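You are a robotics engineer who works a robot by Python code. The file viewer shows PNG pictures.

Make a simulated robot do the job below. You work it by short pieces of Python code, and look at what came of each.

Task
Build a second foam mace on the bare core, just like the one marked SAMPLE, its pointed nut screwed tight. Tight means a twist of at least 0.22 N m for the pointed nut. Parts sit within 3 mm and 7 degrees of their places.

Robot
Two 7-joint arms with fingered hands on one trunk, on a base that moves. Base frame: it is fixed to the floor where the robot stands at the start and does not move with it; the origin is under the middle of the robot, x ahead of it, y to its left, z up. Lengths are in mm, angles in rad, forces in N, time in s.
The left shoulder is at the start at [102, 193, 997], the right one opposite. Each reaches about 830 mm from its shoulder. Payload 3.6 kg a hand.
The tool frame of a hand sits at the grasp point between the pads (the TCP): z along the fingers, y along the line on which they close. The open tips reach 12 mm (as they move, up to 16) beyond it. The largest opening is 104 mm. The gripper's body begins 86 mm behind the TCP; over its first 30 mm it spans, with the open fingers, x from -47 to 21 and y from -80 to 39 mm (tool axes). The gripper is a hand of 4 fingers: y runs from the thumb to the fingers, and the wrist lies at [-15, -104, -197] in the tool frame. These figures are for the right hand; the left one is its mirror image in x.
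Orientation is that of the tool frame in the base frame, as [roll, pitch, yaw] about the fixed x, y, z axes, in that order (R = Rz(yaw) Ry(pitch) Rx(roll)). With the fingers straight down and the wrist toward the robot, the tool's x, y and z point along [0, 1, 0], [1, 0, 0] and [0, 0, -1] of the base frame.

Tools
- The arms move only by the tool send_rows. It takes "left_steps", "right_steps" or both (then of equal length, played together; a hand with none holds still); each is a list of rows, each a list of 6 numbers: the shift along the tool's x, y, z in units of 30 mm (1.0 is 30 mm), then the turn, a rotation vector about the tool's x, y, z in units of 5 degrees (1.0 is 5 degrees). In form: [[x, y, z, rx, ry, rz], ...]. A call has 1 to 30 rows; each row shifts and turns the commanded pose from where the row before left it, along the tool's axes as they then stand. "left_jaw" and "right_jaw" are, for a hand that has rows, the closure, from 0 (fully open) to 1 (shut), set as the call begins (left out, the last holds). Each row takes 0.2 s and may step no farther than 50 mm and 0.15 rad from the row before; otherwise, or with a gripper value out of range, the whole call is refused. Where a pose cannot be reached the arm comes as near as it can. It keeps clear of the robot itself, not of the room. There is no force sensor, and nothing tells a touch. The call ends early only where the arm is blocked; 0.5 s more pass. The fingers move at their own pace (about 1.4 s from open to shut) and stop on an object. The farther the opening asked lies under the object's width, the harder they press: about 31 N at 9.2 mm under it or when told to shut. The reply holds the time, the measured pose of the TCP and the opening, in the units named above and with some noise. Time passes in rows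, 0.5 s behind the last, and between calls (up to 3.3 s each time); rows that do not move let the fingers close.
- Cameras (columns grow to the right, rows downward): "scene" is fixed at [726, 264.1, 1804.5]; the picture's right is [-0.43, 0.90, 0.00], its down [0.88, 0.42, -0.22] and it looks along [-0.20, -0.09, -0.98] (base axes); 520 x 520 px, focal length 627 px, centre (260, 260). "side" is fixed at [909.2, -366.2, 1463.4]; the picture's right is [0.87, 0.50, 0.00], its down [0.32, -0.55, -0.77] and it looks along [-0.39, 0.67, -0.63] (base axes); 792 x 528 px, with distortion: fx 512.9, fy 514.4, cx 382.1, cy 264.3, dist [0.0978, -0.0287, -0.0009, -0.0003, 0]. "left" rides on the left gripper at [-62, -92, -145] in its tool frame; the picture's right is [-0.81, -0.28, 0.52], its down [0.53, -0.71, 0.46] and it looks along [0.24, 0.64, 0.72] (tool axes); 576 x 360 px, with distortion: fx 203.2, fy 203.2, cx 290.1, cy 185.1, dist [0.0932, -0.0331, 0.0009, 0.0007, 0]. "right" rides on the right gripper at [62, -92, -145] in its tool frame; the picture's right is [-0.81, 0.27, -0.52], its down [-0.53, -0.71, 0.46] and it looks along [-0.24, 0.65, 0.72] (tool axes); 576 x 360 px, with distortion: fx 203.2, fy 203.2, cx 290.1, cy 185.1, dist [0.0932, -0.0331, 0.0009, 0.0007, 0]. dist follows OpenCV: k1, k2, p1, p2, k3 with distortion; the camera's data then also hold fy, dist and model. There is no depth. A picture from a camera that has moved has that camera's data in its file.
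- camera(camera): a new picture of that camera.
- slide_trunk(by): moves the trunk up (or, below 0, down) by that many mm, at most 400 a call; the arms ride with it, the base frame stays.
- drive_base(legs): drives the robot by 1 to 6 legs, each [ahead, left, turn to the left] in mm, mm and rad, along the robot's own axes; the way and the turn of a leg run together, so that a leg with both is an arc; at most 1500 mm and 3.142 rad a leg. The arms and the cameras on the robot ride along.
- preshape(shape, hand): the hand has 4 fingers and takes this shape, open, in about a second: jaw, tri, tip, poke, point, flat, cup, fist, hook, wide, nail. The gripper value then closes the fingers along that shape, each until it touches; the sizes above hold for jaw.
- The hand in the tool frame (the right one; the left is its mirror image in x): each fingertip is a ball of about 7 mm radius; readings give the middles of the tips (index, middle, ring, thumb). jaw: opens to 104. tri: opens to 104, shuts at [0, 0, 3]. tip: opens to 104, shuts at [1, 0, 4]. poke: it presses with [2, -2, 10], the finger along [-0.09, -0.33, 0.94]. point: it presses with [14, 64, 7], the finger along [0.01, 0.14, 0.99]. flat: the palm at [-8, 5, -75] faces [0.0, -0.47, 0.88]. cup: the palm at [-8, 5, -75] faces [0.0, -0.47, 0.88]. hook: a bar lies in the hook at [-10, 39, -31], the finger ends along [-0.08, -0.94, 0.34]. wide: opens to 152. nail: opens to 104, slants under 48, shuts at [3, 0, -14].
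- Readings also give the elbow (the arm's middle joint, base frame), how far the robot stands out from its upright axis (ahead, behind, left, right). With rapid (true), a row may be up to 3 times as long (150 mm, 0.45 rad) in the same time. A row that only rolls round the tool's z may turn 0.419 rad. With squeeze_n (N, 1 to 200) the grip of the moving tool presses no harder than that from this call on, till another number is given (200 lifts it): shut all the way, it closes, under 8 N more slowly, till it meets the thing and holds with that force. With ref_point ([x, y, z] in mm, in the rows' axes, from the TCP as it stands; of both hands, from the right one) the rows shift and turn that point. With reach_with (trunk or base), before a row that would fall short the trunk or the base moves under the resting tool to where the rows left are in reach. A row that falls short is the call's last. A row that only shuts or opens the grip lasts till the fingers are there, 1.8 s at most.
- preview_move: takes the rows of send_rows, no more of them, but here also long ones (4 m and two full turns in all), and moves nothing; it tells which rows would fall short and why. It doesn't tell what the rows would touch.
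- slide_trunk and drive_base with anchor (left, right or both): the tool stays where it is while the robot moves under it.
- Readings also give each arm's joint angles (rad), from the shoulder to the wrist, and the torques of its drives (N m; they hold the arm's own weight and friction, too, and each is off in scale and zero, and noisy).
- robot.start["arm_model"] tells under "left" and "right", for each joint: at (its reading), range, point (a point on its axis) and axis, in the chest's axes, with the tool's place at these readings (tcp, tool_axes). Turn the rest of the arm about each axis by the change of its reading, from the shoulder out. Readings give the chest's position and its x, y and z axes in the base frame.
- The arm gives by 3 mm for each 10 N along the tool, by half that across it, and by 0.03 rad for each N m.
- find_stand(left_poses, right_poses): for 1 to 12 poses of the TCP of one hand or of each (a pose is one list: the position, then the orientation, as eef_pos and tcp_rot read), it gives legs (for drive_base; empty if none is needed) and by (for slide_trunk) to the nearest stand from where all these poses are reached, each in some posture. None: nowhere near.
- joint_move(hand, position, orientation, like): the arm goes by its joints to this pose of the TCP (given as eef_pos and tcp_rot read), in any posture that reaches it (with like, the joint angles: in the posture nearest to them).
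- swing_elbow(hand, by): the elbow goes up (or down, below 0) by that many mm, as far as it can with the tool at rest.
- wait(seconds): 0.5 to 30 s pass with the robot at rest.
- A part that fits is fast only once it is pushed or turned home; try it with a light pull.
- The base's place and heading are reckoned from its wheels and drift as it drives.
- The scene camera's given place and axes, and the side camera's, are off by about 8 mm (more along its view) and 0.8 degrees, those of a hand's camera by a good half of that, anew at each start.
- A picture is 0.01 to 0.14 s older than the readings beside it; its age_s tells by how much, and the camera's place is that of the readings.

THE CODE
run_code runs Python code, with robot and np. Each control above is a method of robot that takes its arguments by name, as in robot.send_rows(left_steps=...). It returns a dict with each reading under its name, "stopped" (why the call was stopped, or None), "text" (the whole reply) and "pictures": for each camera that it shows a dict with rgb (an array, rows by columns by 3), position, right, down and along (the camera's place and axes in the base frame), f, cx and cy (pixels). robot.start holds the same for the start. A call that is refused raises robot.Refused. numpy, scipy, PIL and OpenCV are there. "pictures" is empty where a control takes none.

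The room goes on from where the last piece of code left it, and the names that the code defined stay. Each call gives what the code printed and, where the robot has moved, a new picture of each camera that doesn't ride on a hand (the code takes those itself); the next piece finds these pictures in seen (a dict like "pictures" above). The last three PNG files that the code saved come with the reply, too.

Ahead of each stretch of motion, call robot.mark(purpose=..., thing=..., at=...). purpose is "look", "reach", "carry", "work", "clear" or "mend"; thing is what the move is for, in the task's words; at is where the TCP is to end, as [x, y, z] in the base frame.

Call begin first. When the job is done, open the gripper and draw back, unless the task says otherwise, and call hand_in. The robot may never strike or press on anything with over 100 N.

Request:
begin()

```text
The code runs in /workdir/runs/start0.
time_s: 0.0
left_eef_pos: [398.9, 336.0, 1119.2]
left_tcp_rot: [3.141, -0.002, 1.571]
left_opening: 103.6
left_shape: jaw
left_fingertips: [[-6.0, 57.6, 3.9], [11.1, 58.4, 3.4], [27.6, 59.9, -0.5], [-0.5, -58.2, 2.3]]
left_joint angles: [0.934, 2.04, 0.525, 1.862, 2.016, -1.545, 0.492]
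left_joint torques: [3.15, 9.51, 4.5, -1.78, -0.46, 0.65, 0.0]
left_elbow: [85.7, 463.7, 1154.2]
right_eef_pos: [580.1, -44.2, 1125.5]
right_tcp_rot: [3.141, 0.001, 1.571]
right_opening: 103.5
right_shape: jaw
right_fingertips: [[6.0, 57.9, 3.7], [-10.7, 59.0, 4.5], [-28.5, 59.1, 0.0], [0.3, -59.0, 2.5]]
right_joint angles: [2.752, 0.326, -1.236, 1.299, -1.773, 1.819, -2.215]
right_joint torques: [10.93, 0.4, 4.1, -1.07, -0.38, -0.53, 0.01]
right_elbow: [363.3, -265.8, 1154.0]
trunk travel left (down, up): [-225.0, 311.0]
robot x, y, heading: [2.2, 0.5, 0.001]
stands out: [656.0, 294.0, 540.0, 342.0]
chest position: [85.3, -0.7, 1009.6]
chest axes: [[0.7872, 0.0, -0.6166], [0.0, 1.0, 0.0], [0.6166, 0.0, 0.7872]]
at 0 s; pictures: scene, side
```

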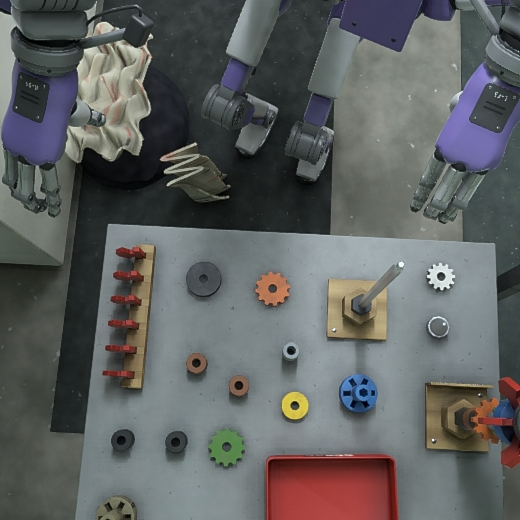

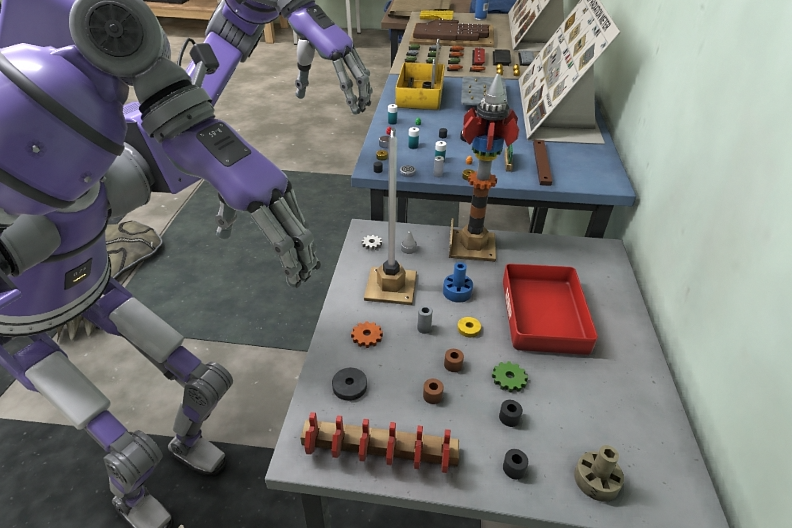

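```python
import cv2, json
from PIL import Image
print(robot.start.keys())
for k,v in robot.start.items():
    if k not in('pictures','text'): print(k, v)
for k,p in robot.start['pictures'].items():
    print(k,{a:(b if a!='rgb' else b.shape) for a,b in p.items()})
def crop(img,x0,y0,x1,y1,s,name):
    im=Image.fromarray(np.asarray(img,dtype=np.uint8)).crop((x0,y0,x1,y1)).resize((int((x1-x0)*s),int((y1-y0)*s)),Image.LANCZOS)
    im.save(name)
P=robot.start['pictures']
crop(P['side']['rgb'],420,50,560,280,5,'a.png')
crop(P['side']['rgb'],280,200,660,520,3.2,'b.png')
crop(P['scene']['rgb'],80,210,520,520,3,'c.png')
```

```text
dict_keys(['stopped', 'text', 'time_s', 'left_eef_pos', 'left_tcp_rot', 'left_opening', 'left_shape', 'left_fingertips', 'left_joint angles', 'left_joint torques', 'left_elbow', 'right_eef_pos', 'right_tcp_rot', 'right_opening', 'right_shape', 'right_fingertips', 'right_joint angles', 'right_joint torques', 'right_elbow', 'trunk travel left (down, up)', 'robot x, y, heading', 'stands out', 'chest position', 'chest axes', 'pictures', 'arm_model'])
stopped None
time_s 0.0
left_eef_pos [398.9, 336.0, 1119.2]
left_tcp_rot [3.141, -0.002, 1.571]
left_opening 103.6
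left_shape jaw
left_fingertips [[-6.0, 57.6, 3.9], [11.1, 58.4, 3.4], [27.6, 59.9, -0.5], [-0.5, -58.2, 2.3]]
left_joint angles [0.934, 2.04, 0.525, 1.862, 2.016, -1.545, 0.492]
left_joint torques [3.15, 9.51, 4.5, -1.78, -0.46, 0.65, 0.0]
left_elbow [85.7, 463.7, 1154.2]
right_eef_pos [580.1, -44.2, 1125.5]
right_tcp_rot [3.141, 0.001, 1.571]
right_opening 103.5
right_shape jaw
right_fingertips [[6.0, 57.9, 3.7], [-10.7, 59.0, 4.5], [-28.5, 59.1, 0.0], [0.3, -59.0, 2.5]]
right_joint angles [2.752, 0.326, -1.236, 1.299, -1.773, 1.819, -2.215]
right_joint torques [10.93, 0.4, 4.1, -1.07, -0.38, -0.53, 0.01]
right_elbow [363.3, -265.8, 1154.0]
trunk travel left (down, up) [-225.0, 311.0]
robot x, y, heading [2.2, 0.5, 0.001]
stands out [656.0, 294.0, 540.0, 342.0]
chest position [85.3, -0.7, 1009.6]
chest axes [[0.7872, 0.0, -0.6166], [0.0, 1.0, 0.0], [0.6166, 0.0, 0.7872]]
arm_model {'left': {'at': [0.93445, 2.03994, 0.52465, 1.86192, 2.01673, -1.54392, 0.49271], 'range': [[-1.15192, 2.96706], [-0.40143, 2.56563], [-2.56563, 2.56563], [0.03491, 2.51327], [-2.86234, 2.86234], [-2.00713, 2.00713], [-3.00197, 3.00197]], 'point': [[20.0, 124.6, 0.0], [20.0, 192.6, 0.0], [-14.0, 276.1, 25.1], [-88.9, 464.3, 111.9], [-74.5, 443.7, 205.2], [-25.0, 351.1, 370.5], [28.2, 351.1, 356.3]], 'axis': [[0.0, -1.0, 0.0], [0.5942, 0.0, 0.8043], [0.3636, -0.892, -0.2687], [0.9186, 0.3913, -0.0559], [-0.2529, 0.473, -0.844], [-0.1221, -0.881, -0.4571], [-0.9662, 0.0001, 0.2577]], 'slides': [False, False, False, False, False, False, False], 'tcp': [178.9, 336.1, 279.6], 'tool_axes': [[0.0002, 1.0, 0.0001], [0.7873, -0.0002, 0.6166], [0.6166, -0.0001, -0.7873]]}, 'right': {'at': [2.75256, 0.32673, -1.23499, 1.29905, -1.77308, 1.81776, -2.215], 'range': [[-1.15192, 2.96706], [-0.40143, 2.56563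], [-2.56563, 2.56563], [0.03491, 2.51327], [-2.86234, 2.86234], [-2.00713, 2.00713], [-3.00197, 3.00197]], 'point': [[20.0, -124.6, 0.0], [20.0, -192.6, 0.0], [53.6, -222.7, 82.0], [126.5, -266.7, 285.2], [130.1, -211.2, 364.3], [113.2, -59.4, 486.9], [166.3, -59.4, 472.7]], 'axis': [[0.0, -1.0, 0.0], [0.9253, 0.0, -0.3793], [0.3592, -0.3209, 0.8763], [-0.9137, -0.3122, 0.2602], [-0.0867, 0.7752, 0.6257], [-0.2055, 0.6006, -0.7727], [0.9664, 0.0, -0.257]], 'slides': [False, False, False, False, False, False, False], 'tcp': [317.1, -44.4, 396.1], 'tool_axes': [[0.0, 1.0, 0.0001], [0.7868, 0.0, 0.6172], [0.6172, 0.0001, -0.7868]]}}
scene {'position': array([ 726. ,  264.1, 1804.5]), 'right': array([-0.4299,  0.9029,  0.    ]), 'down': array([ 0.8806,  0.4193, -0.2206]), 'along': array([-0.1992, -0.0948, -0.9754]), 'f': 627.1, 'cx': 260.0, 'cy': 260.0, 'age_s': 0.109, 'rgb': (520, 520, 3)}
right {'position': array([ 487.3,   16.4, 1270.7]), 'right': array([ 0.275 , -0.8108,  0.5166]), 'down': array([-0.7125, -0.5327, -0.4568]), 'along': array([ 0.6455, -0.2425, -0.7242]), 'f': 203.2, 'cx': 290.1, 'cy': 185.1, 'fy': 203.2, 'dist': array([ 0.0932, -0.0331,  0.0009,  0.0007,  0.    ]), 'model': 'radial', 'age_s': 0.041, 'rgb': (360, 576, 3)}
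left {'position': array([ 308.9,  273.8, 1264.7]), 'right': array([-0.2737, -0.8102, -0.5184]), 'down': array([-0.7129,  0.5327, -0.456 ]), 'along': array([ 0.6456,  0.2448, -0.7234]), 'f': 203.2, 'cx': 290.1, 'cy': 185.1, 'fy': 203.2, 'dist': array([ 0.0932, -0.0331,  0.0009,  0.0007,  0.    ]), 'model': 'radial', 'age_s': 0.031, 'rgb': (360, 576, 3)}
side {'position': array([ 909.2, -366.2, 1463.4]), 'right': array([0.8653, 0.5013, 0.    ]), 'down': array([ 0.3179, -0.5487, -0.7733]), 'along': array([-0.3876,  0.6691, -0.6341]), 'f': 512.9, 'cx': 382.1, 'cy': 264.3, 'fy': 514.4, 'dist': array([ 0.0978, -0.0287, -0.0009, -0.0003,  0.    ]), 'model': 'radial', 'age_s': 0.124, 'rgb': (528, 792, 3)}
at 0 s; pictures: a.png, b.png, c.png
```

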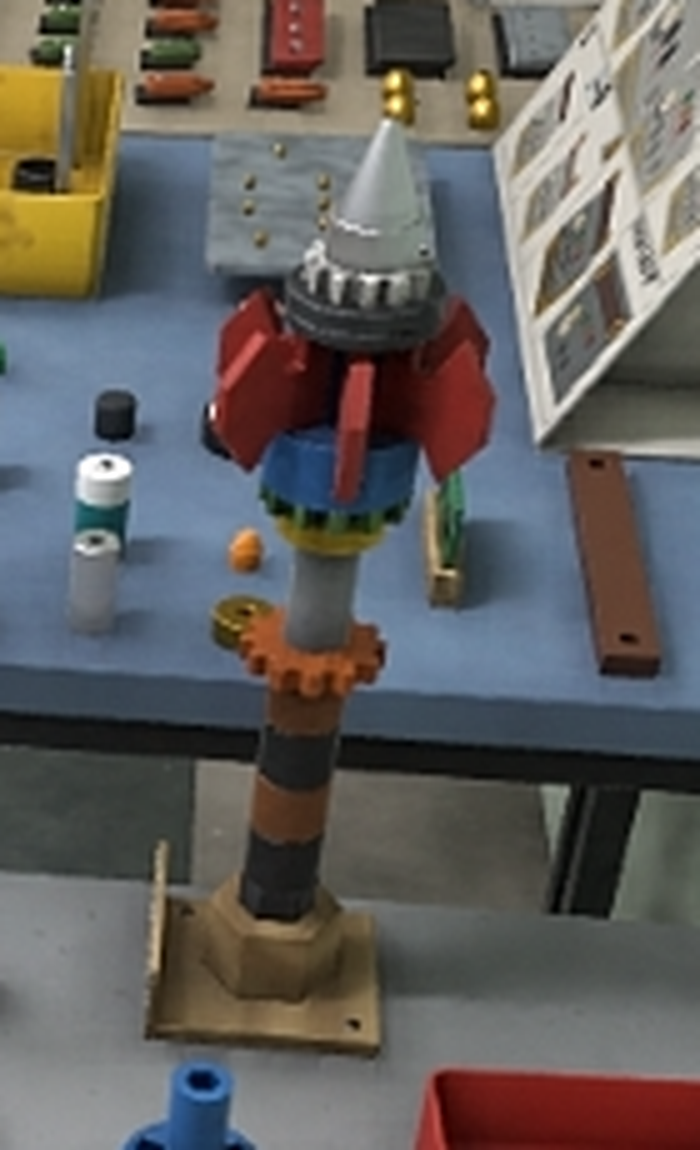

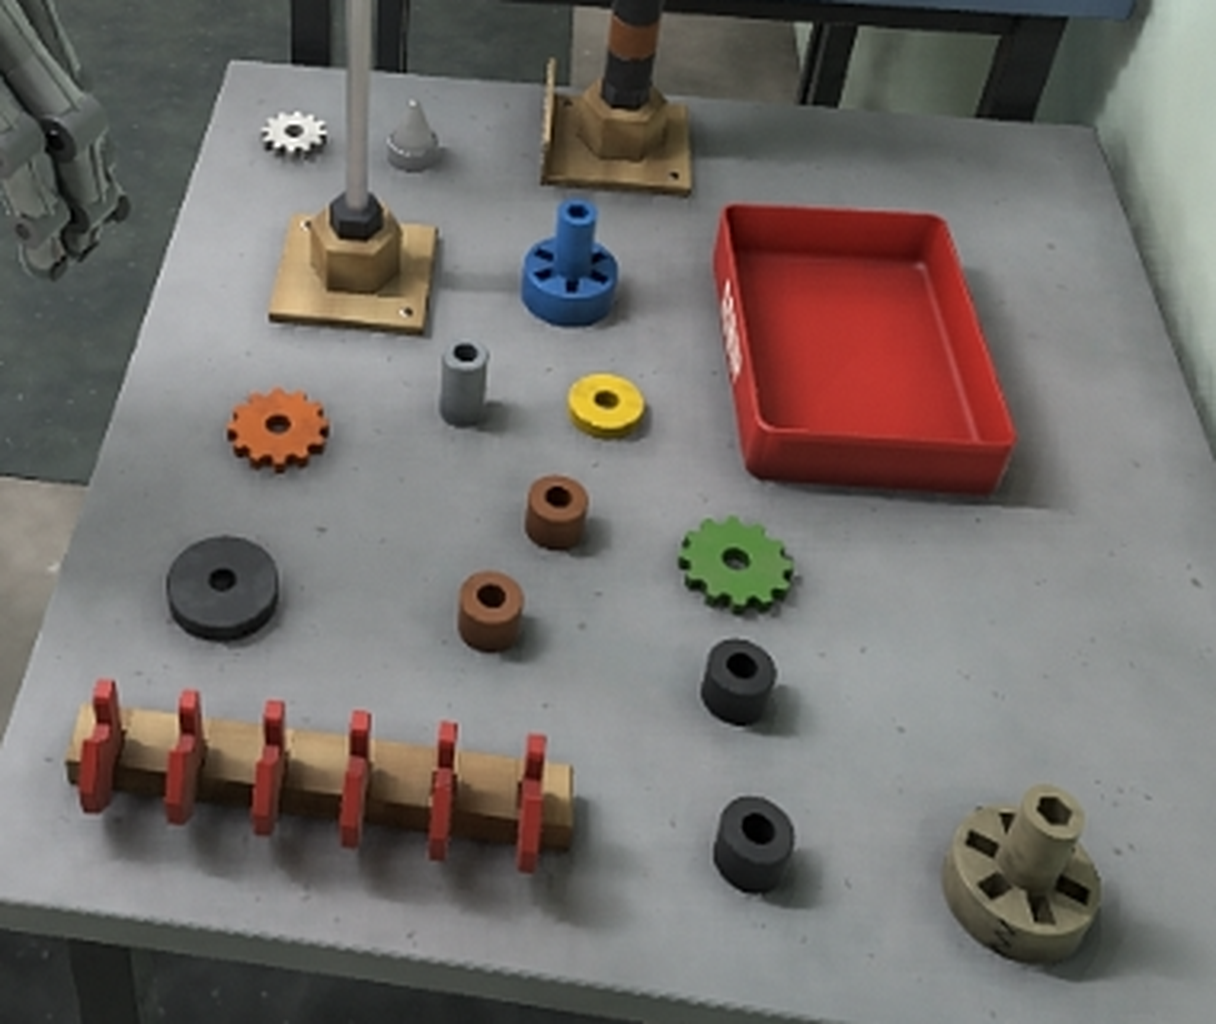

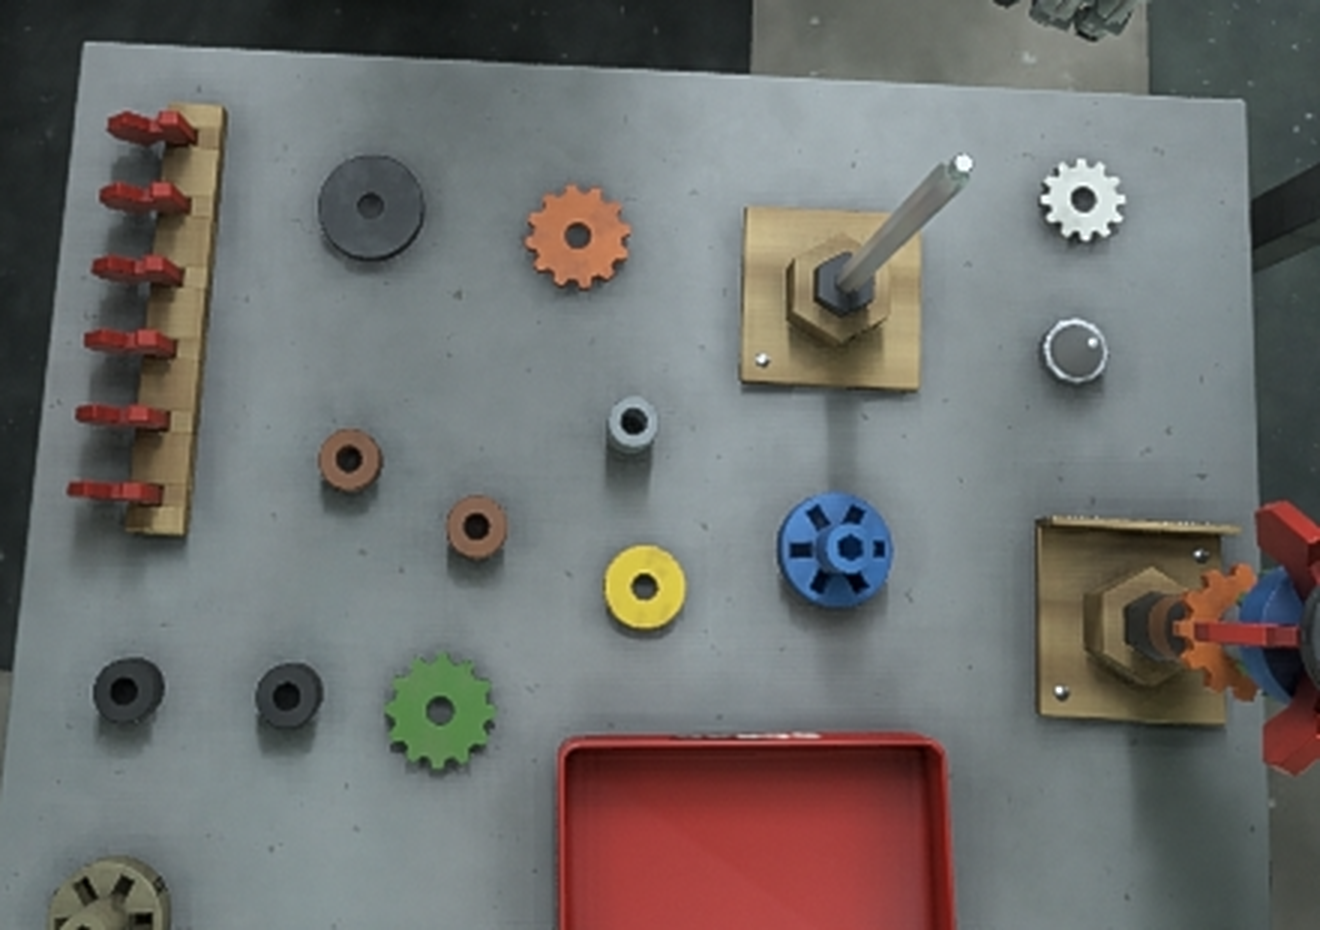

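```python
import time
from scipy.spatial.transform import Rotation as Rot
from scipy.optimize import least_squares
np.set_printoptions(precision=3,suppress=True,linewidth=160)
def grab(cam,n=1):
    acc=[];ps=[]
    for i in range(n):
        r=robot.camera(camera=cam)
        p=r['pictures'][cam]; acc.append(p['rgb'].astype(np.float32)); ps.append(p)
    q=dict(ps[-1]); q['rgb']=np.mean(acc,0)
    for k in('position','right','down','along'): q[k]=np.mean([p[k] for p in ps],0)
    q['r']=r
    return q
def crop(img,x0,y0,x1,y1,s,name=None,gamma=1.0):
    a=np.clip(np.asarray(img,dtype=np.float32)/255,0,1)**gamma*255
    M=np.array([[s,0,-(x0-0.5)*s-0.5],[0,s,-(y0-0.5)*s-0.5]],float)
    o=cv2.warpAffine(a,M,(int((x1-x0)*s),int((y1-y0)*s)),flags=cv2.INTER_CUBIC)
    o=np.clip(o,0,255).astype(np.uint8)
    if name: Image.fromarray(o).save(name)
    return o
t=time.time()
S0={c:grab(c,4) for c in('scene','side','left','right')}
print(time.time()-t)
print(S0['scene']['r']['text'])
crop(S0['left']['rgb'],0,0,576,360,2.2,'a.png')
crop(S0['right']['rgb'],0,0,576,360,2.2,'b.png')
crop(S0['side']['rgb'],440,60,540,270,6,'c.png',0.7)
```

```text
15.852343559265137
taken
at 0 s; pictures: a.png, b.png, c.png
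```

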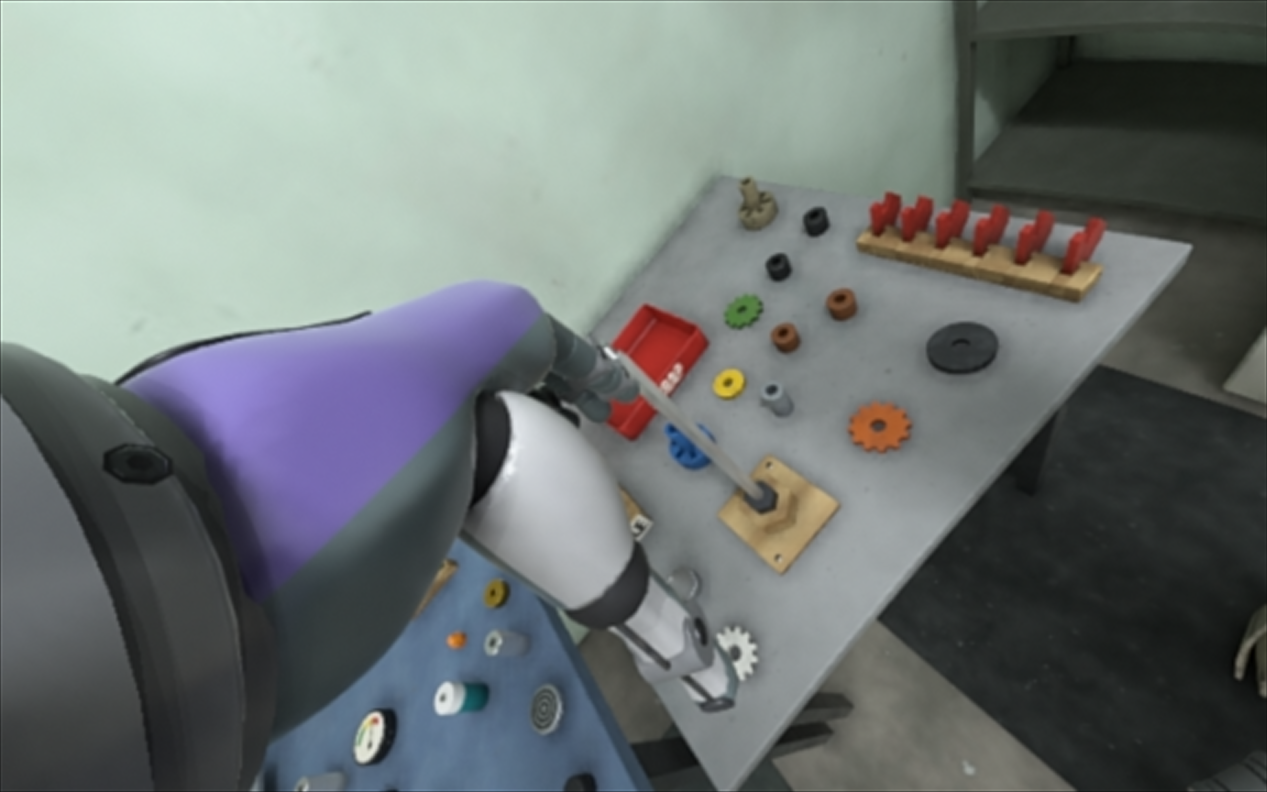

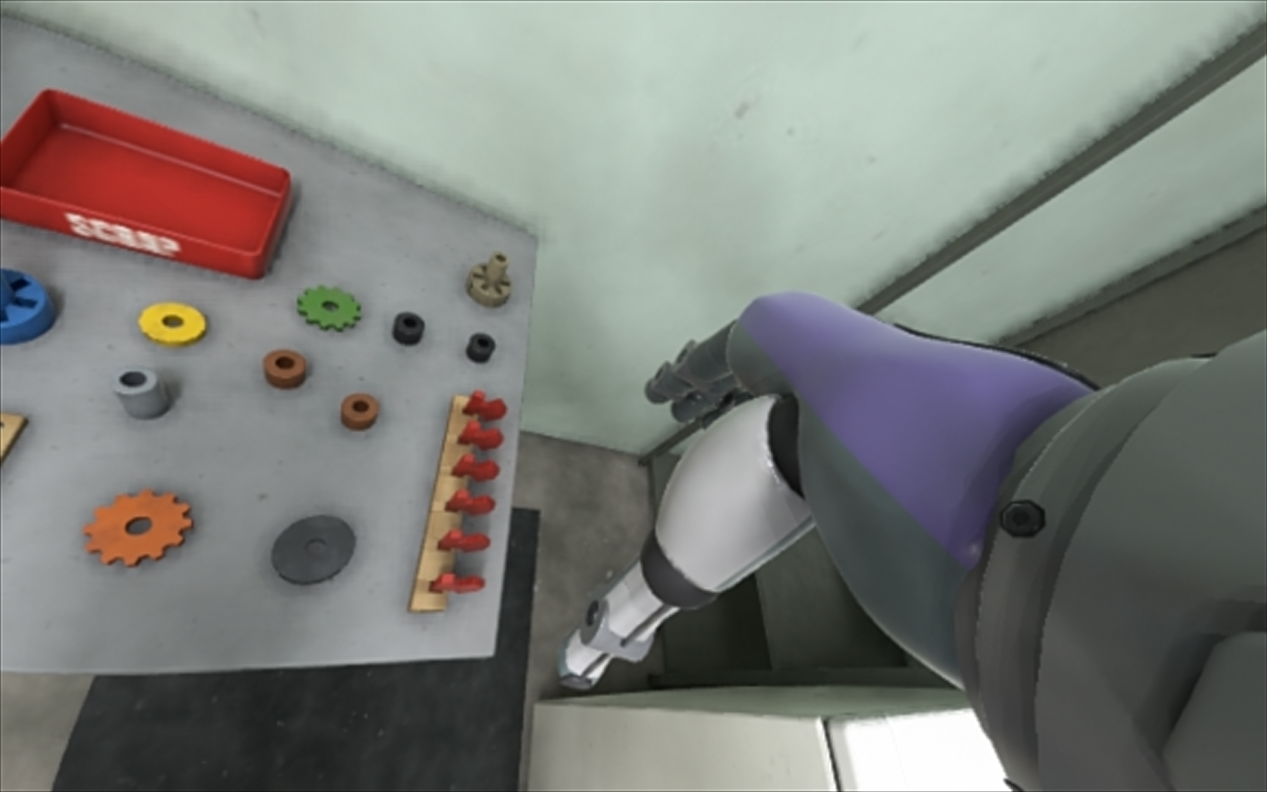

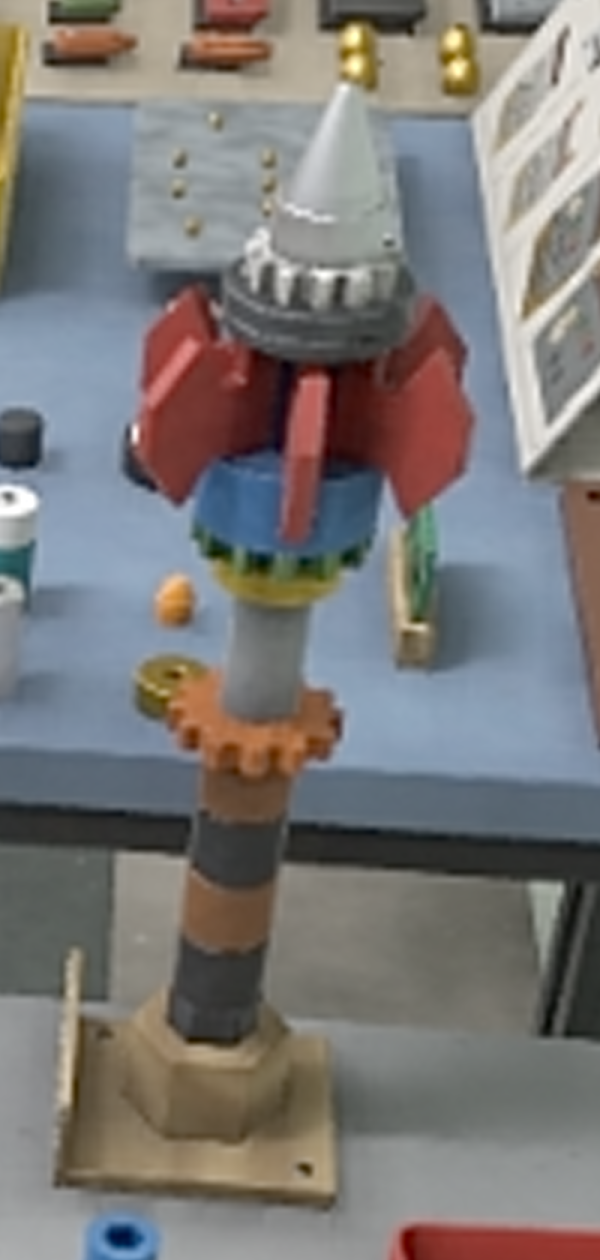

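```python
def camKD(p):
    K=np.array([[p['f'],0,p['cx']],[0,p.get('fy',p['f']),p['cy']],[0,0,1.]])
    D=np.array(p.get('dist',np.zeros(5)),float)
    return K,D
def camR(p):
    R=np.array([p['right'],p['down'],p['along']],float).T
    U,_,Vt=np.linalg.svd(R); return U@Vt
def proj(p,X):
    X=np.atleast_2d(np.asarray(X,float)); K,D=camKD(p); R=camR(p)
    c=(X-p['position'])@R
    x=c[:,0]/c[:,2]; y=c[:,1]/c[:,2]; r2=x*x+y*y
    k=1+D[0]*r2+D[1]*r2**2+D[4]*r2**3
    xd=x*k+2*D[2]*x*y+D[3]*(r2+2*x*x); yd=y*k+D[2]*(r2+2*y*y)+2*D[3]*x*y
    return np.stack([K[0,0]*xd+K[0,2],K[1,1]*yd+K[1,2]],1)
def ray(p,uv):
    K,D=camKD(p); uv=np.atleast_2d(np.asarray(uv,float))
    n=cv2.undistortPointsIter(uv.reshape(-1,1,2),K,D,None,None,(cv2.TERM_CRITERIA_COUNT|cv2.TERM_CRITERIA_EPS,100,1e-9)).reshape(-1,2)
    d=np.c_[n,np.ones(len(n))]@camR(p).T
    return d/np.linalg.norm(d,axis=1,keepdims=True)
def onz(p,uv,z):
    d=ray(p,uv); t=(z-p['position'][2])/d[:,2]
    return p['position']+d*t[:,None]
def tri(obs):
    A=np.zeros((3,3));b=np.zeros(3)
    for p,uv in obs:
        d=ray(p,uv)[0]; M=np.eye(3)-np.outer(d,d); A+=M;b+=M@p['position']
    X=np.linalg.solve(A,b)
    return X,[ (proj(p,X)[0]-uv).round(1) for p,uv in obs]
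def c3(x,y): return np.array([80+(x+.5)/3-.5,210+(y+.5)/3-.5])
def b3(x,y): return np.array([280+(x+.5)/3.2-.5,200+(y+.5)/3.2-.5])
def h3(x,y): return np.array([(x+.5)/2.2-.5,(y+.5)/2.2-.5])
pts={
'white':(c3(1083,199),b3(294,131),h3(735,653),None),
'orange':(c3(577,236),b3(278,424),h3(878,425),h3(138,525)),
'cap':(c3(370,205),b3(222,578),h3(961,343),h3(316,547)),
'grey':(c3(633,421),b3(465,352),h3(771,392),h3(133,379)),
'yellow':(c3(644,586),b3(606,399),h3(729,382),h3(173,321)),
'brownA':(c3(349,459),b3(491,596),h3(845,297),h3(360,406)),
'brownB':(c3(476,526),b3(558,497),h3(787,332),h3(284,363)),
'green':(c3(439,710),b3(735,558),h3(743,310),h3(330,305)),
'blackA':(c3(123,690),b3(758,828),h3(818,214),h3(483,343)),
'blackB':(c3(286,696),b3(741,665),h3(779,260),h3(410,322)),
'hub':(c3(849,546),b3(577,211),None,None),
'nuttip':(c3(1092,343),b3(413,100),None,None),
'screw':(c3(762,359),b3(405,312),h3(769,465),None),
'cornerNL':(c3(1246,101),b3(231,61),None,None),
'cornerNR':(c3(84,42),None,h3(1191,244),h3(494,654)),
'rodtip':(c3(962,161),np.array([393,129.]),None,None),
}
for k,v in pts.items():
    obs=[(S0[c],u) for c,u in zip(('scene','side','left','right'),v) if u is not None]
    X,e=tri(obs); print(k,X.round(1),e)
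```

```text
white [406.8 449.5 750.4] [array([-2.8,  1.1]), array([-0.5, -0.4]), array([-1.1,  1.5])]
orange [550.4 196.9 753.5] [array([-3.3,  0.5]), array([ 0.6, -0.7]), array([-1.5,  0.4]), array([-2.6,  2.3])]
cap [585.   83.6 759.8] [array([-3.3,  0. ]), array([ 0.5, -1. ]), array([-1.9,  0.7]), array([-1.4,  1.9])]
grey [634.8 269.3 791.6] [array([-3.3,  0.6]), array([ 0.6, -0.4]), array([-0.8,  0.2]), array([-3.4,  1.4])]
yellow [709.7 310.2 756.2] [array([-4.5,  0.1]), array([ 0.7, -0.8]), array([-1.1,  0.7]), array([-2.3,  1. ])]
brownA [715.7 135.8 771.8] [array([-4.4, -1.4]), array([ 0.1, -1.2]), array([-3. ,  1.2]), array([-0.4,  1.6])]
brownB [718.8 213.9 771. ] [array([-4.4, -0.9]), array([ 0.1, -0.9]), array([-2.3,  1. ]), array([-0.7,  1.3])]
green [814.3 238.2 754.6] [array([-4.1, -0.8]), array([ 1.1, -1.2]), array([-1.1,  0.7]), array([-1.,  1.])]
blackA [873.8  82.3 772.3] [array([-4.2, -2.1]), array([ 0.3, -1.3]), array([-2.3,  1.5]), array([0.1, 0.8])]
blackB [840.2 161.3 772.8] [array([-4.6, -1.7]), array([ 0.8, -1.4]), array([-1.9,  1.3]), array([-0.3,  1. ])]
hub [644.1 402.2 806. ] [array([-0.1,  0.6]), array([-0.4, -0.1])]
nuttip [486.8 481.2 786.1] [array([-0. ,  0.6]), array([-0.4, -0.1])]
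screw [568.4 320.2 752.8] [array([-3.1,  0.3]), array([ 0.1, -1. ]), array([-0.6,  1.3])]
cornerNL [304.4 521.6 733.4] [array([-0.1,  1.3]), array([-0.9, -0.3])]
cornerNR [ 566.  -109.3  750.3] [array([-1.3, -0.8]), array([-3.6,  0.2]), array([-0.6,  2. ])]
rodtip [ 515.6  345.  1090. ] [array([-0.1,  2.1]), array([-1.4, -0.4])]
at 0 s; pictures: none, as the robot has not moved
```

```python
a=crop(S0['scene']['rgb'],320,250,420,345,9,None,0.8)
b=crop(S0['scene']['rgb'],330,365,430,420,9,None,0.8)
Image.fromarray(np.vstack([a,b])).save('a.png')
a=crop(S0['side']['rgb'],295,400,470,490,8,None,0.8)
b=crop(S0['left']['rgb'],385,75,510,140,11.2,None,0.8)
Image.fromarray(np.vstack([a,b[:,:a.shape[1]]])).save('b.png')
a=crop(S0['side']['rgb'],355,118,425,310,6,None,0.8)
b=crop(S0['scene']['rgb'],95,235,165,400,7,None,0.8)
h=min(a.shape[0],b.shape[0])
Image.fromarray(np.hstack([a[:h],b[:h]])).save('c.png')
```

```text
at 0 s; pictures: a.png, b.png, c.png
```

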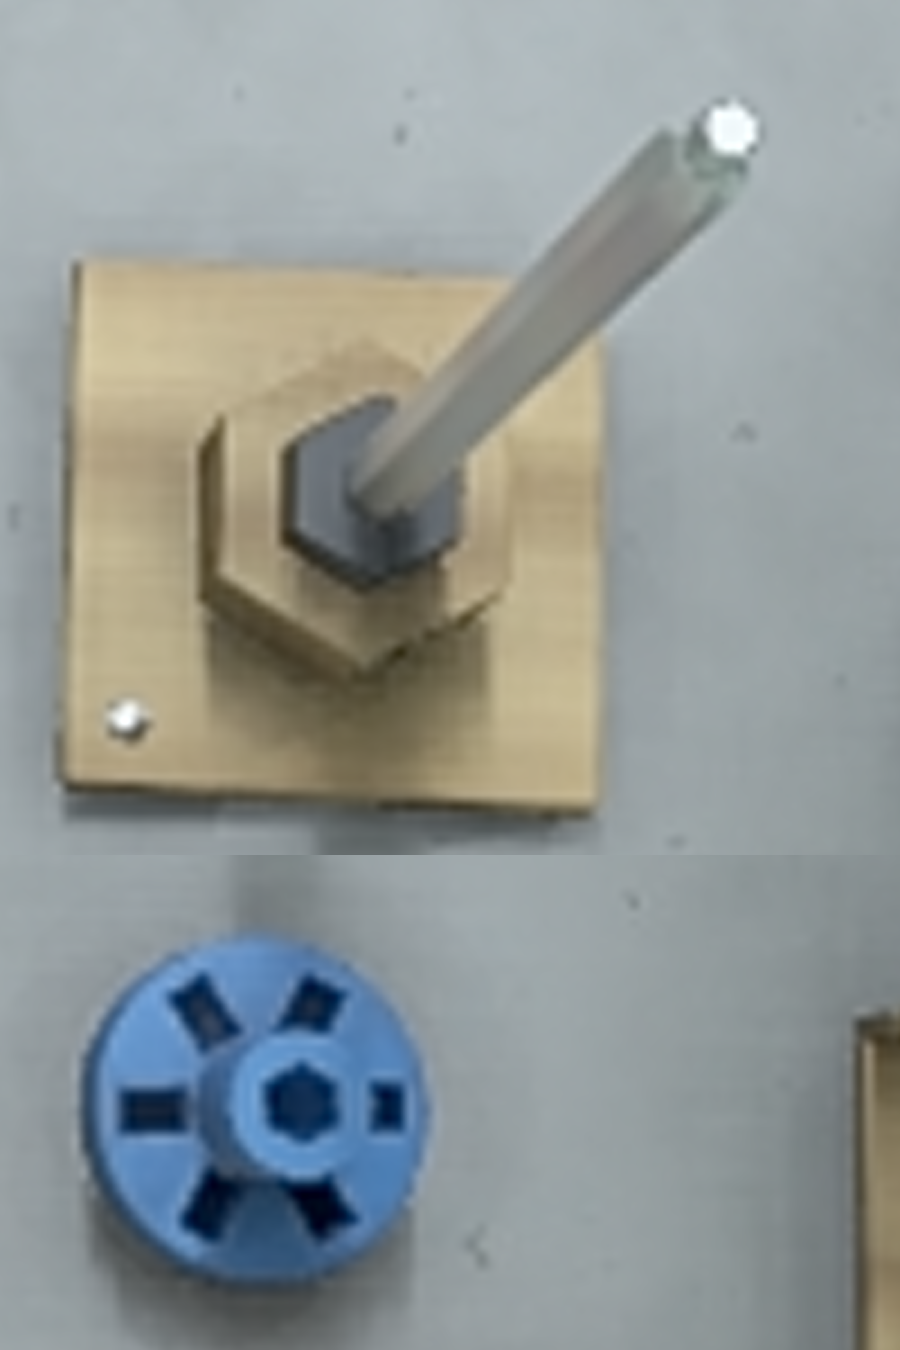

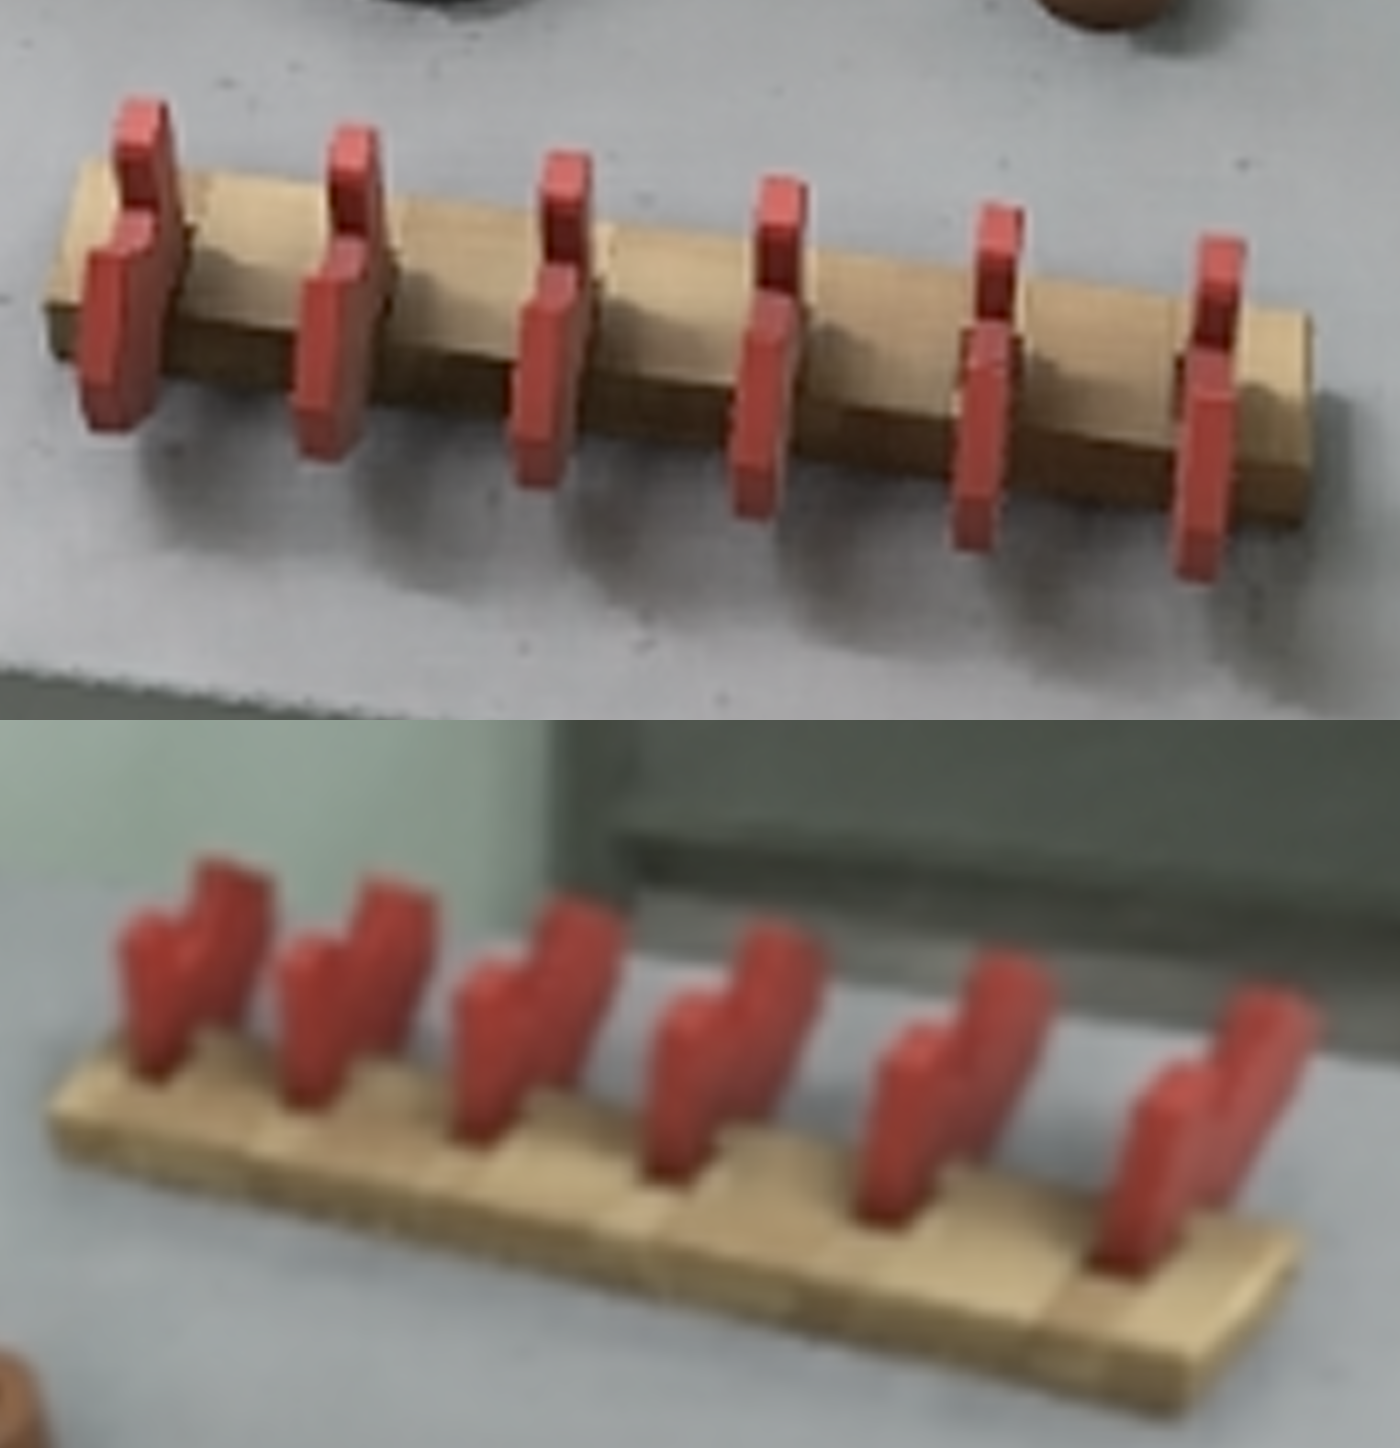

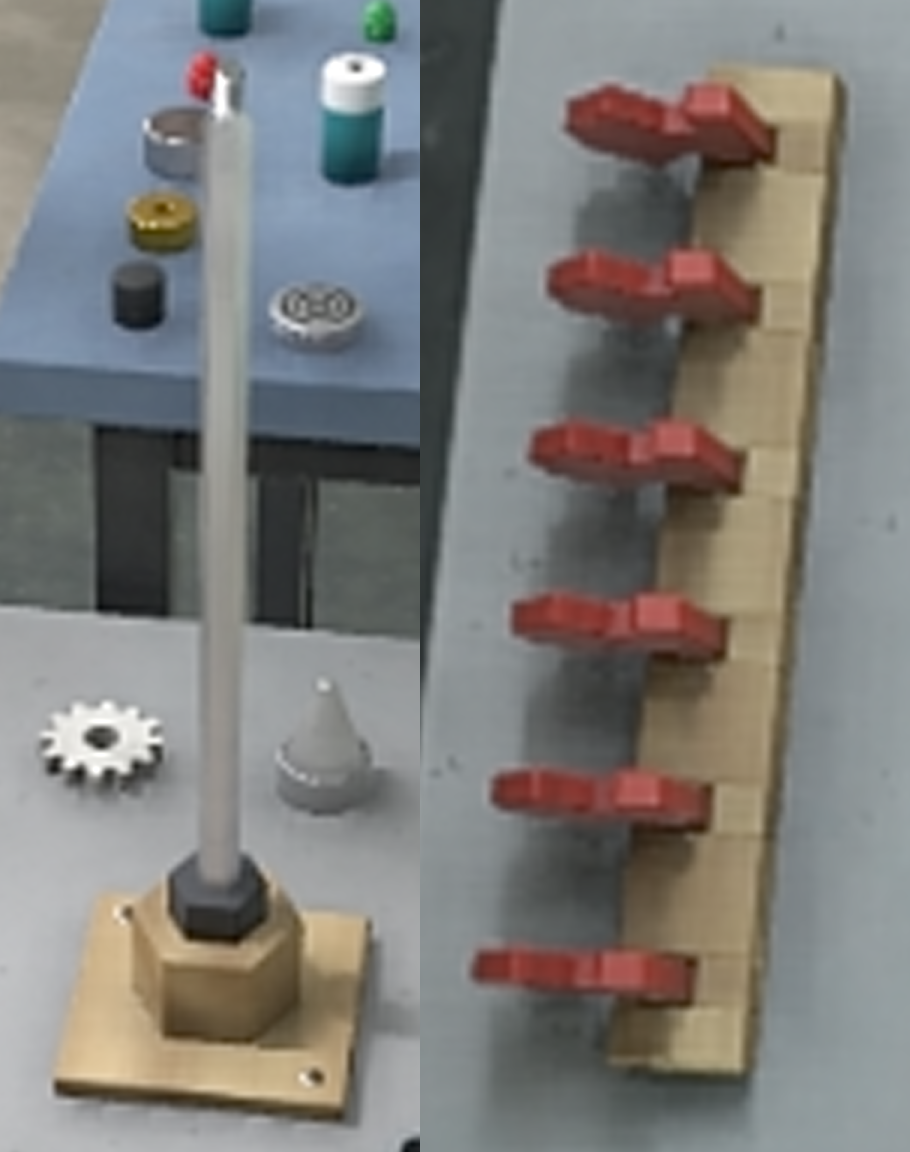

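```python
AM=robot.start['arm_model']
def rodr(a,t):
    a=np.asarray(a,float); K=np.array([[0,-a[2],a[1]],[a[2],0,-a[0]],[-a[1],a[0],0]])
    return np.eye(3)+np.sin(t)*K+(1-np.cos(t))*K@K
ARM={}
for h in('left','right'):
    m=AM[h]; ax=np.array(m['axis']); ax/=np.linalg.norm(ax,axis=1,keepdims=True)
    T=np.array(m['tool_axes']).T; U,_,Vt=np.linalg.svd(T)
    ARM[h]=dict(at=np.array(m['at']),rng=np.array(m['range']),pt=np.array(m['point']),ax=ax,tcp=np.array(m['tcp']),T=U@Vt)
def fk(h,q,chest=None):
    m=ARM[h]; R=np.eye(3); t=np.zeros(3)
    if chest is not None: t=np.array(chest[0],float); R=np.array(chest[1],float)
    P=[];A=[]
    for i in range(7):
        p=R@m['pt'][i]+t; a=R@m['ax'][i]; P.append(p);A.append(a)
        Ri=rodr(a,q[i]-m['at'][i]); R=Ri@R; t=Ri@(t-p)+p
    return R@m['tcp']+t,R@m['T'],np.array(P),np.array(A)
def chest_of(r): return (np.array(r['chest position']),np.array(r['chest axes']).T)
def ik(h,p,Rt,q0,chest,it=80,center=0.0):
    m=ARM[h]; q=np.array(q0,float); lo=m['rng'][:,0]+0.03; hi=m['rng'][:,1]-0.03
    for k in range(it):
        x,R,P,A=fk(h,q,chest)
        e=np.r_[(p-x)/300,Rot.from_matrix(Rt@R.T).as_rotvec()]
        if np.linalg.norm(e)<1e-4 and center==0: break
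        J=np.vstack([np.cross(A,x-P).T/300,A.T])
        w=np.ones(7)
        for _ in range(3):
            Jw=J*w; Ji=Jw.T@np.linalg.inv(Jw@Jw.T+1e-3*np.eye(6))
            dq=Ji@e
            if center and k<it-15:
                mid=(lo+hi)/2; s=(q-mid)/((hi-lo)/2)
                dq+=(np.eye(7)-Ji@Jw)@(-center*s**5*w)
            bad=((q>=hi-1e-6)&(dq>0))|((q<=lo+1e-6)&(dq<0))
            if not bad.any(): break
            w[bad]=0
        n=np.abs(dq).max()
        if n>0.3: dq*=0.3/n
        q=np.clip(q+dq,lo,hi)
    x,R,P,A=fk(h,q,chest)
    return q,np.linalg.norm(p-x),np.linalg.norm(Rot.from_matrix(Rt@R.T).as_rotvec())
ch=chest_of(robot.start)
for h in('left','right'):
    x,R,P,A=fk(h,robot.start[h+'_joint angles'],ch); print(x,P, (P-x)@R, A@R,sep='\n')
# robot feet / knees / table legs seen in both fixed cameras
for nm,a,b in[('Lknee',(306,145),(207,385)),('Rknee',(226,105),(131,462)),('Ltoe',(308,180),(222,462)),('Rtoe',(245,153),(170,520))]:
    print(nm,tri([(S0['scene'],np.array(a,float)),(S0['side'],np.array(b,float))]))
import inspect
print([m for m in dir(robot) if not m.startswith('_')])
```

```text
[ 398.443  335.614 1119.264]
[[ 101.044  123.9    997.268]
 [ 101.044  191.9    997.268]
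 [  89.773  275.397 1038.001]
 [  84.374  463.587 1152.533]
 [ 153.245  442.964 1217.085]
 [ 294.136  350.322 1316.649]
 [ 327.225  350.387 1272.642]]
[[-211.974 -297.218  121.932]
 [-143.974 -297.238  122.03 ]
 [ -60.421 -308.566   81.43 ]
 [ 127.932 -314.114  -32.819]
 [ 107.422 -245.294  -97.454]
 [  14.964 -104.47  -197.264]
 [  14.974  -71.346 -153.287]]
[[-1.     0.    -0.001]
 [ 0.001  0.964 -0.267]
 [-0.893  0.121  0.434]
 [ 0.391  0.689  0.61 ]
 [ 0.472 -0.719  0.51 ]
 [-0.881 -0.377  0.284]
 [-0.    -0.602 -0.799]]
[ 579.103  -45.086 1125.194]
[[ 101.044 -125.3    997.268]
 [ 101.044 -193.3    997.268]
 [ 178.099 -223.335 1041.068]
 [ 360.887 -267.169 1155.968]
 [ 412.542 -211.592 1215.905]
 [ 474.91   -59.66  1322.603]
 [ 507.88   -59.759 1278.627]]
[[ -80.198 -477.867  128.538]
 [-148.198 -477.835  128.663]
 [-178.278 -400.815   84.844]
 [-222.239 -218.13   -30.148]
 [-166.75  -166.564  -90.234]
 [ -14.986 -104.374 -197.267]
 [ -14.989  -71.363 -153.326]]
[[-1.     0.     0.002]
 [ 0.002  0.495  0.869]
 [-0.321  0.823 -0.468]
 [-0.313 -0.559 -0.768]
 [ 0.775  0.317 -0.547]
 [ 0.601 -0.639  0.481]
 [-0.     0.602  0.799]]
Lknee (array([147.72 , 107.679, 434.727]), [array([-0.1, -1.6]), array([1.6, 0.4])])
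Rknee (array([ 132.958, -108.764,  412.66 ]), [array([0.1, 0.8]), array([-0.9, -0.2])])
Ltoe (array([ 78.432, 115.421,  21.119]), [array([0. , 0.3]), array([-0.3, -0.1])])
Rtoe (array([ 99.447, -83.168,  65.111]), [array([0. , 0.9]), array([-1.1, -0.2])])
['Refused', 'start']
at 0 s; pictures: none, as the robot has not moved
```

```python
TH=np.radians(22.5)
U=np.array([np.cos(TH),np.sin(TH),0]);V=np.array([-np.sin(TH),np.cos(TH),0]);Z=np.array([0,0,1.])
def uvz(u,v,z): return u*U+v*V+z*Z
def touv(X): X=np.asarray(X); return np.stack([X@U,X@V,X@Z],-1)
R0=np.array([[0,1,0],[1,0,0],[0,0,-1.]]).T
def Rtool(psi,tilt=0,tx=0):
    # psi: azimuth of tool y from table normal (deg); tilt: about tool y, + lifts the +x side
    return rodr(Z,TH+np.radians(psi))@R0@rodr([0,1,0],np.radians(tilt))@rodr([1,0,0],np.radians(tx))
print(Rtool(0,30).T@Z)
def chest_model(u0,v0,hd,up):
    f=up/311; pitch=np.radians(38)*(1-f); Rh=rodr(Z,TH+np.radians(hd))
    return uvz(u0,v0,0)+Rh@np.array([85*(1-f)-2,0,1010+up]), Rh@rodr([0,1,0],pitch)
rng=np.random.default_rng(0)
def best_ik(h,p,Rt,chest,n=10):
    m=ARM[h]; out=[]
    for i in range(n):
        q0=m['rng'][:,0]+(0.15+0.7*rng.random(7))*(m['rng'][:,1]-m['rng'][:,0])
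        q,e,a=ik(h,p,Rt,q0,chest,it=60,center=0.3)
        if e<2 and a<0.01:
            mar=np.minimum(q-m['rng'][:,0],m['rng'][:,1]-q); out.append((mar.min(),q))
    out.sort(key=lambda t:-t[0]); return out
t=time.time()
for (u0,v0,hd,up) in[(250,40,0,0),(280,40,0,150),(320,40,0,300)]:
    c=chest_model(u0,v0,hd,up); print('stand',u0,v0,hd,up)
    for nm,p in[('core',uvz(609,119,1070)),('rack near',uvz(540,-280,800)),('rack far',uvz(730,-280,800))]:
        row=[]
        for psi in(-120,-60,0,60,120,180):
            o=best_ik('right',p,Rtool(psi),c,6); row.append('%4d:%s'%(psi,'%.2f'%o[0][0] if o else ' -- '))
        print('  ',nm,row)
    row=[]
    for psi in(-120,-60,0,60,120,180):
        o=best_ik('left',uvz(609,119,1070),Rtool(psi),c,6); row.append('%4d:%s'%(psi,'%.2f'%o[0][0] if o else ' -- '))
    print('   left core',row)
print(time.time()-t)
```

```text
[ 0.5    0.    -0.866]
stand 250 40 0 0
   core ['-120: -- ', ' -60: -- ', '   0:0.06', '  60:0.38', ' 120:0.28', ' 180:0.03']
   rack near ['-120: -- ', ' -60: -- ', '   0: -- ', '  60:0.11', ' 120:0.34', ' 180:0.28']
   rack far ['-120:0.13', ' -60:0.29', '   0:0.26', '  60:0.67', ' 120:0.38', ' 180:0.05']
   left core ['-120:0.21', ' -60:0.37', '   0:0.13', '  60: -- ', ' 120: -- ', ' 180: -- ']
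stand 280 40 0 150
   core ['-120:0.06', ' -60:0.19', '   0:0.31', '  60:0.25', ' 120:0.62', ' 180:0.33']
   rack near ['-120:0.16', ' -60: -- ', '   0: -- ', '  60:0.28', ' 120:0.51', ' 180:0.37']
   rack far ['-120:0.06', ' -60:0.30', '   0:0.43', '  60:0.83', ' 120:0.52', ' 180:0.26']
   left core ['-120:0.43', ' -60:0.05', '   0: -- ', '  60:0.23', ' 120:0.11', ' 180:0.16']
stand 320 40 0 300
   core ['-120:0.17', ' -60:0.12', '   0:0.24', '  60: -- ', ' 120:0.56', ' 180:0.47']
   rack near ['-120:0.41', ' -60:0.38', '   0:0.44', '  60:0.70', ' 120:0.91', ' 180:0.57']
   rack far ['-120:0.48', ' -60:0.63', '   0:0.84', '  60:1.21', ' 120:0.57', ' 180:0.38']
   left core ['-120:0.36', ' -60: -- ', '   0: -- ', '  60:0.03', ' 120:0.36', ' 180:0.47']
16.756044626235962
at 0 s; pictures: none, as the robot has not moved
```

```python
rs=[robot.camera(camera='right') for i in range(4)]
print(rs[0].keys())
for r in rs:
    p=r['pictures']['right']; print(p['position'],p['right'],p['along'],p['age_s'])
print(np.std([r['pictures']['right']['rgb'].astype(float) for r in rs],0).mean())
def pose6(p,R): return [float(x) for x in np.r_[p,Rot.from_matrix(R).as_euler('xyz')]]
rp=[pose6(uvz(839,-259,765),Rtool(0,30)),pose6(uvz(609,119,1110),Rtool(0,30)),pose6(uvz(609,119,815),Rtool(0,30)),
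    pose6(uvz(540,-280,800),Rtool(0)),pose6(uvz(700,-280,800),Rtool(180)),pose6(uvz(609,119,1070),Rtool(120)),pose6(uvz(609,119,1070),Rtool(-60)),pose6(uvz(749,125,790),Rtool(60,30)),pose6(uvz(843,-92,752),Rtool(0,30))]
lp=[pose6(uvz(548,260,752),Rtool(-30)),pose6(uvz(634,258,752),Rtool(-30)),pose6(uvz(609,119,1100),Rtool(-30)),pose6(uvz(609,119,1100),Rtool(-120))]
r=robot.find_stand(left_poses=lp,right_poses=rp); print(r)
```

```text
dict_keys(['stopped', 'text', 'taken', 'pictures'])
[ 487.3   16.4 1270.7] [ 0.275 -0.811  0.517] [ 0.645 -0.242 -0.724] 0.041
[ 487.3   16.4 1270.7] [ 0.275 -0.811  0.517] [ 0.645 -0.242 -0.724] 0.041
[ 487.3   16.4 1270.7] [ 0.275 -0.811  0.517] [ 0.645 -0.242 -0.724] 0.041
[ 487.3   16.4 1270.7] [ 0.275 -0.811  0.517] [ 0.645 -0.242 -0.724] 0.041
2.0497432974146865
{'stopped': None, 'text': 'legs: [[150.0, 150.0, 0.0], [0.0, 0.0, 0.524]]\nby: 100.0', 'legs': [[150.0, 150.0, 0.0], [0.0, 0.0, 0.524]], 'by': 100.0, 'pictures': {}}
at 0 s; pictures: scene, side
```

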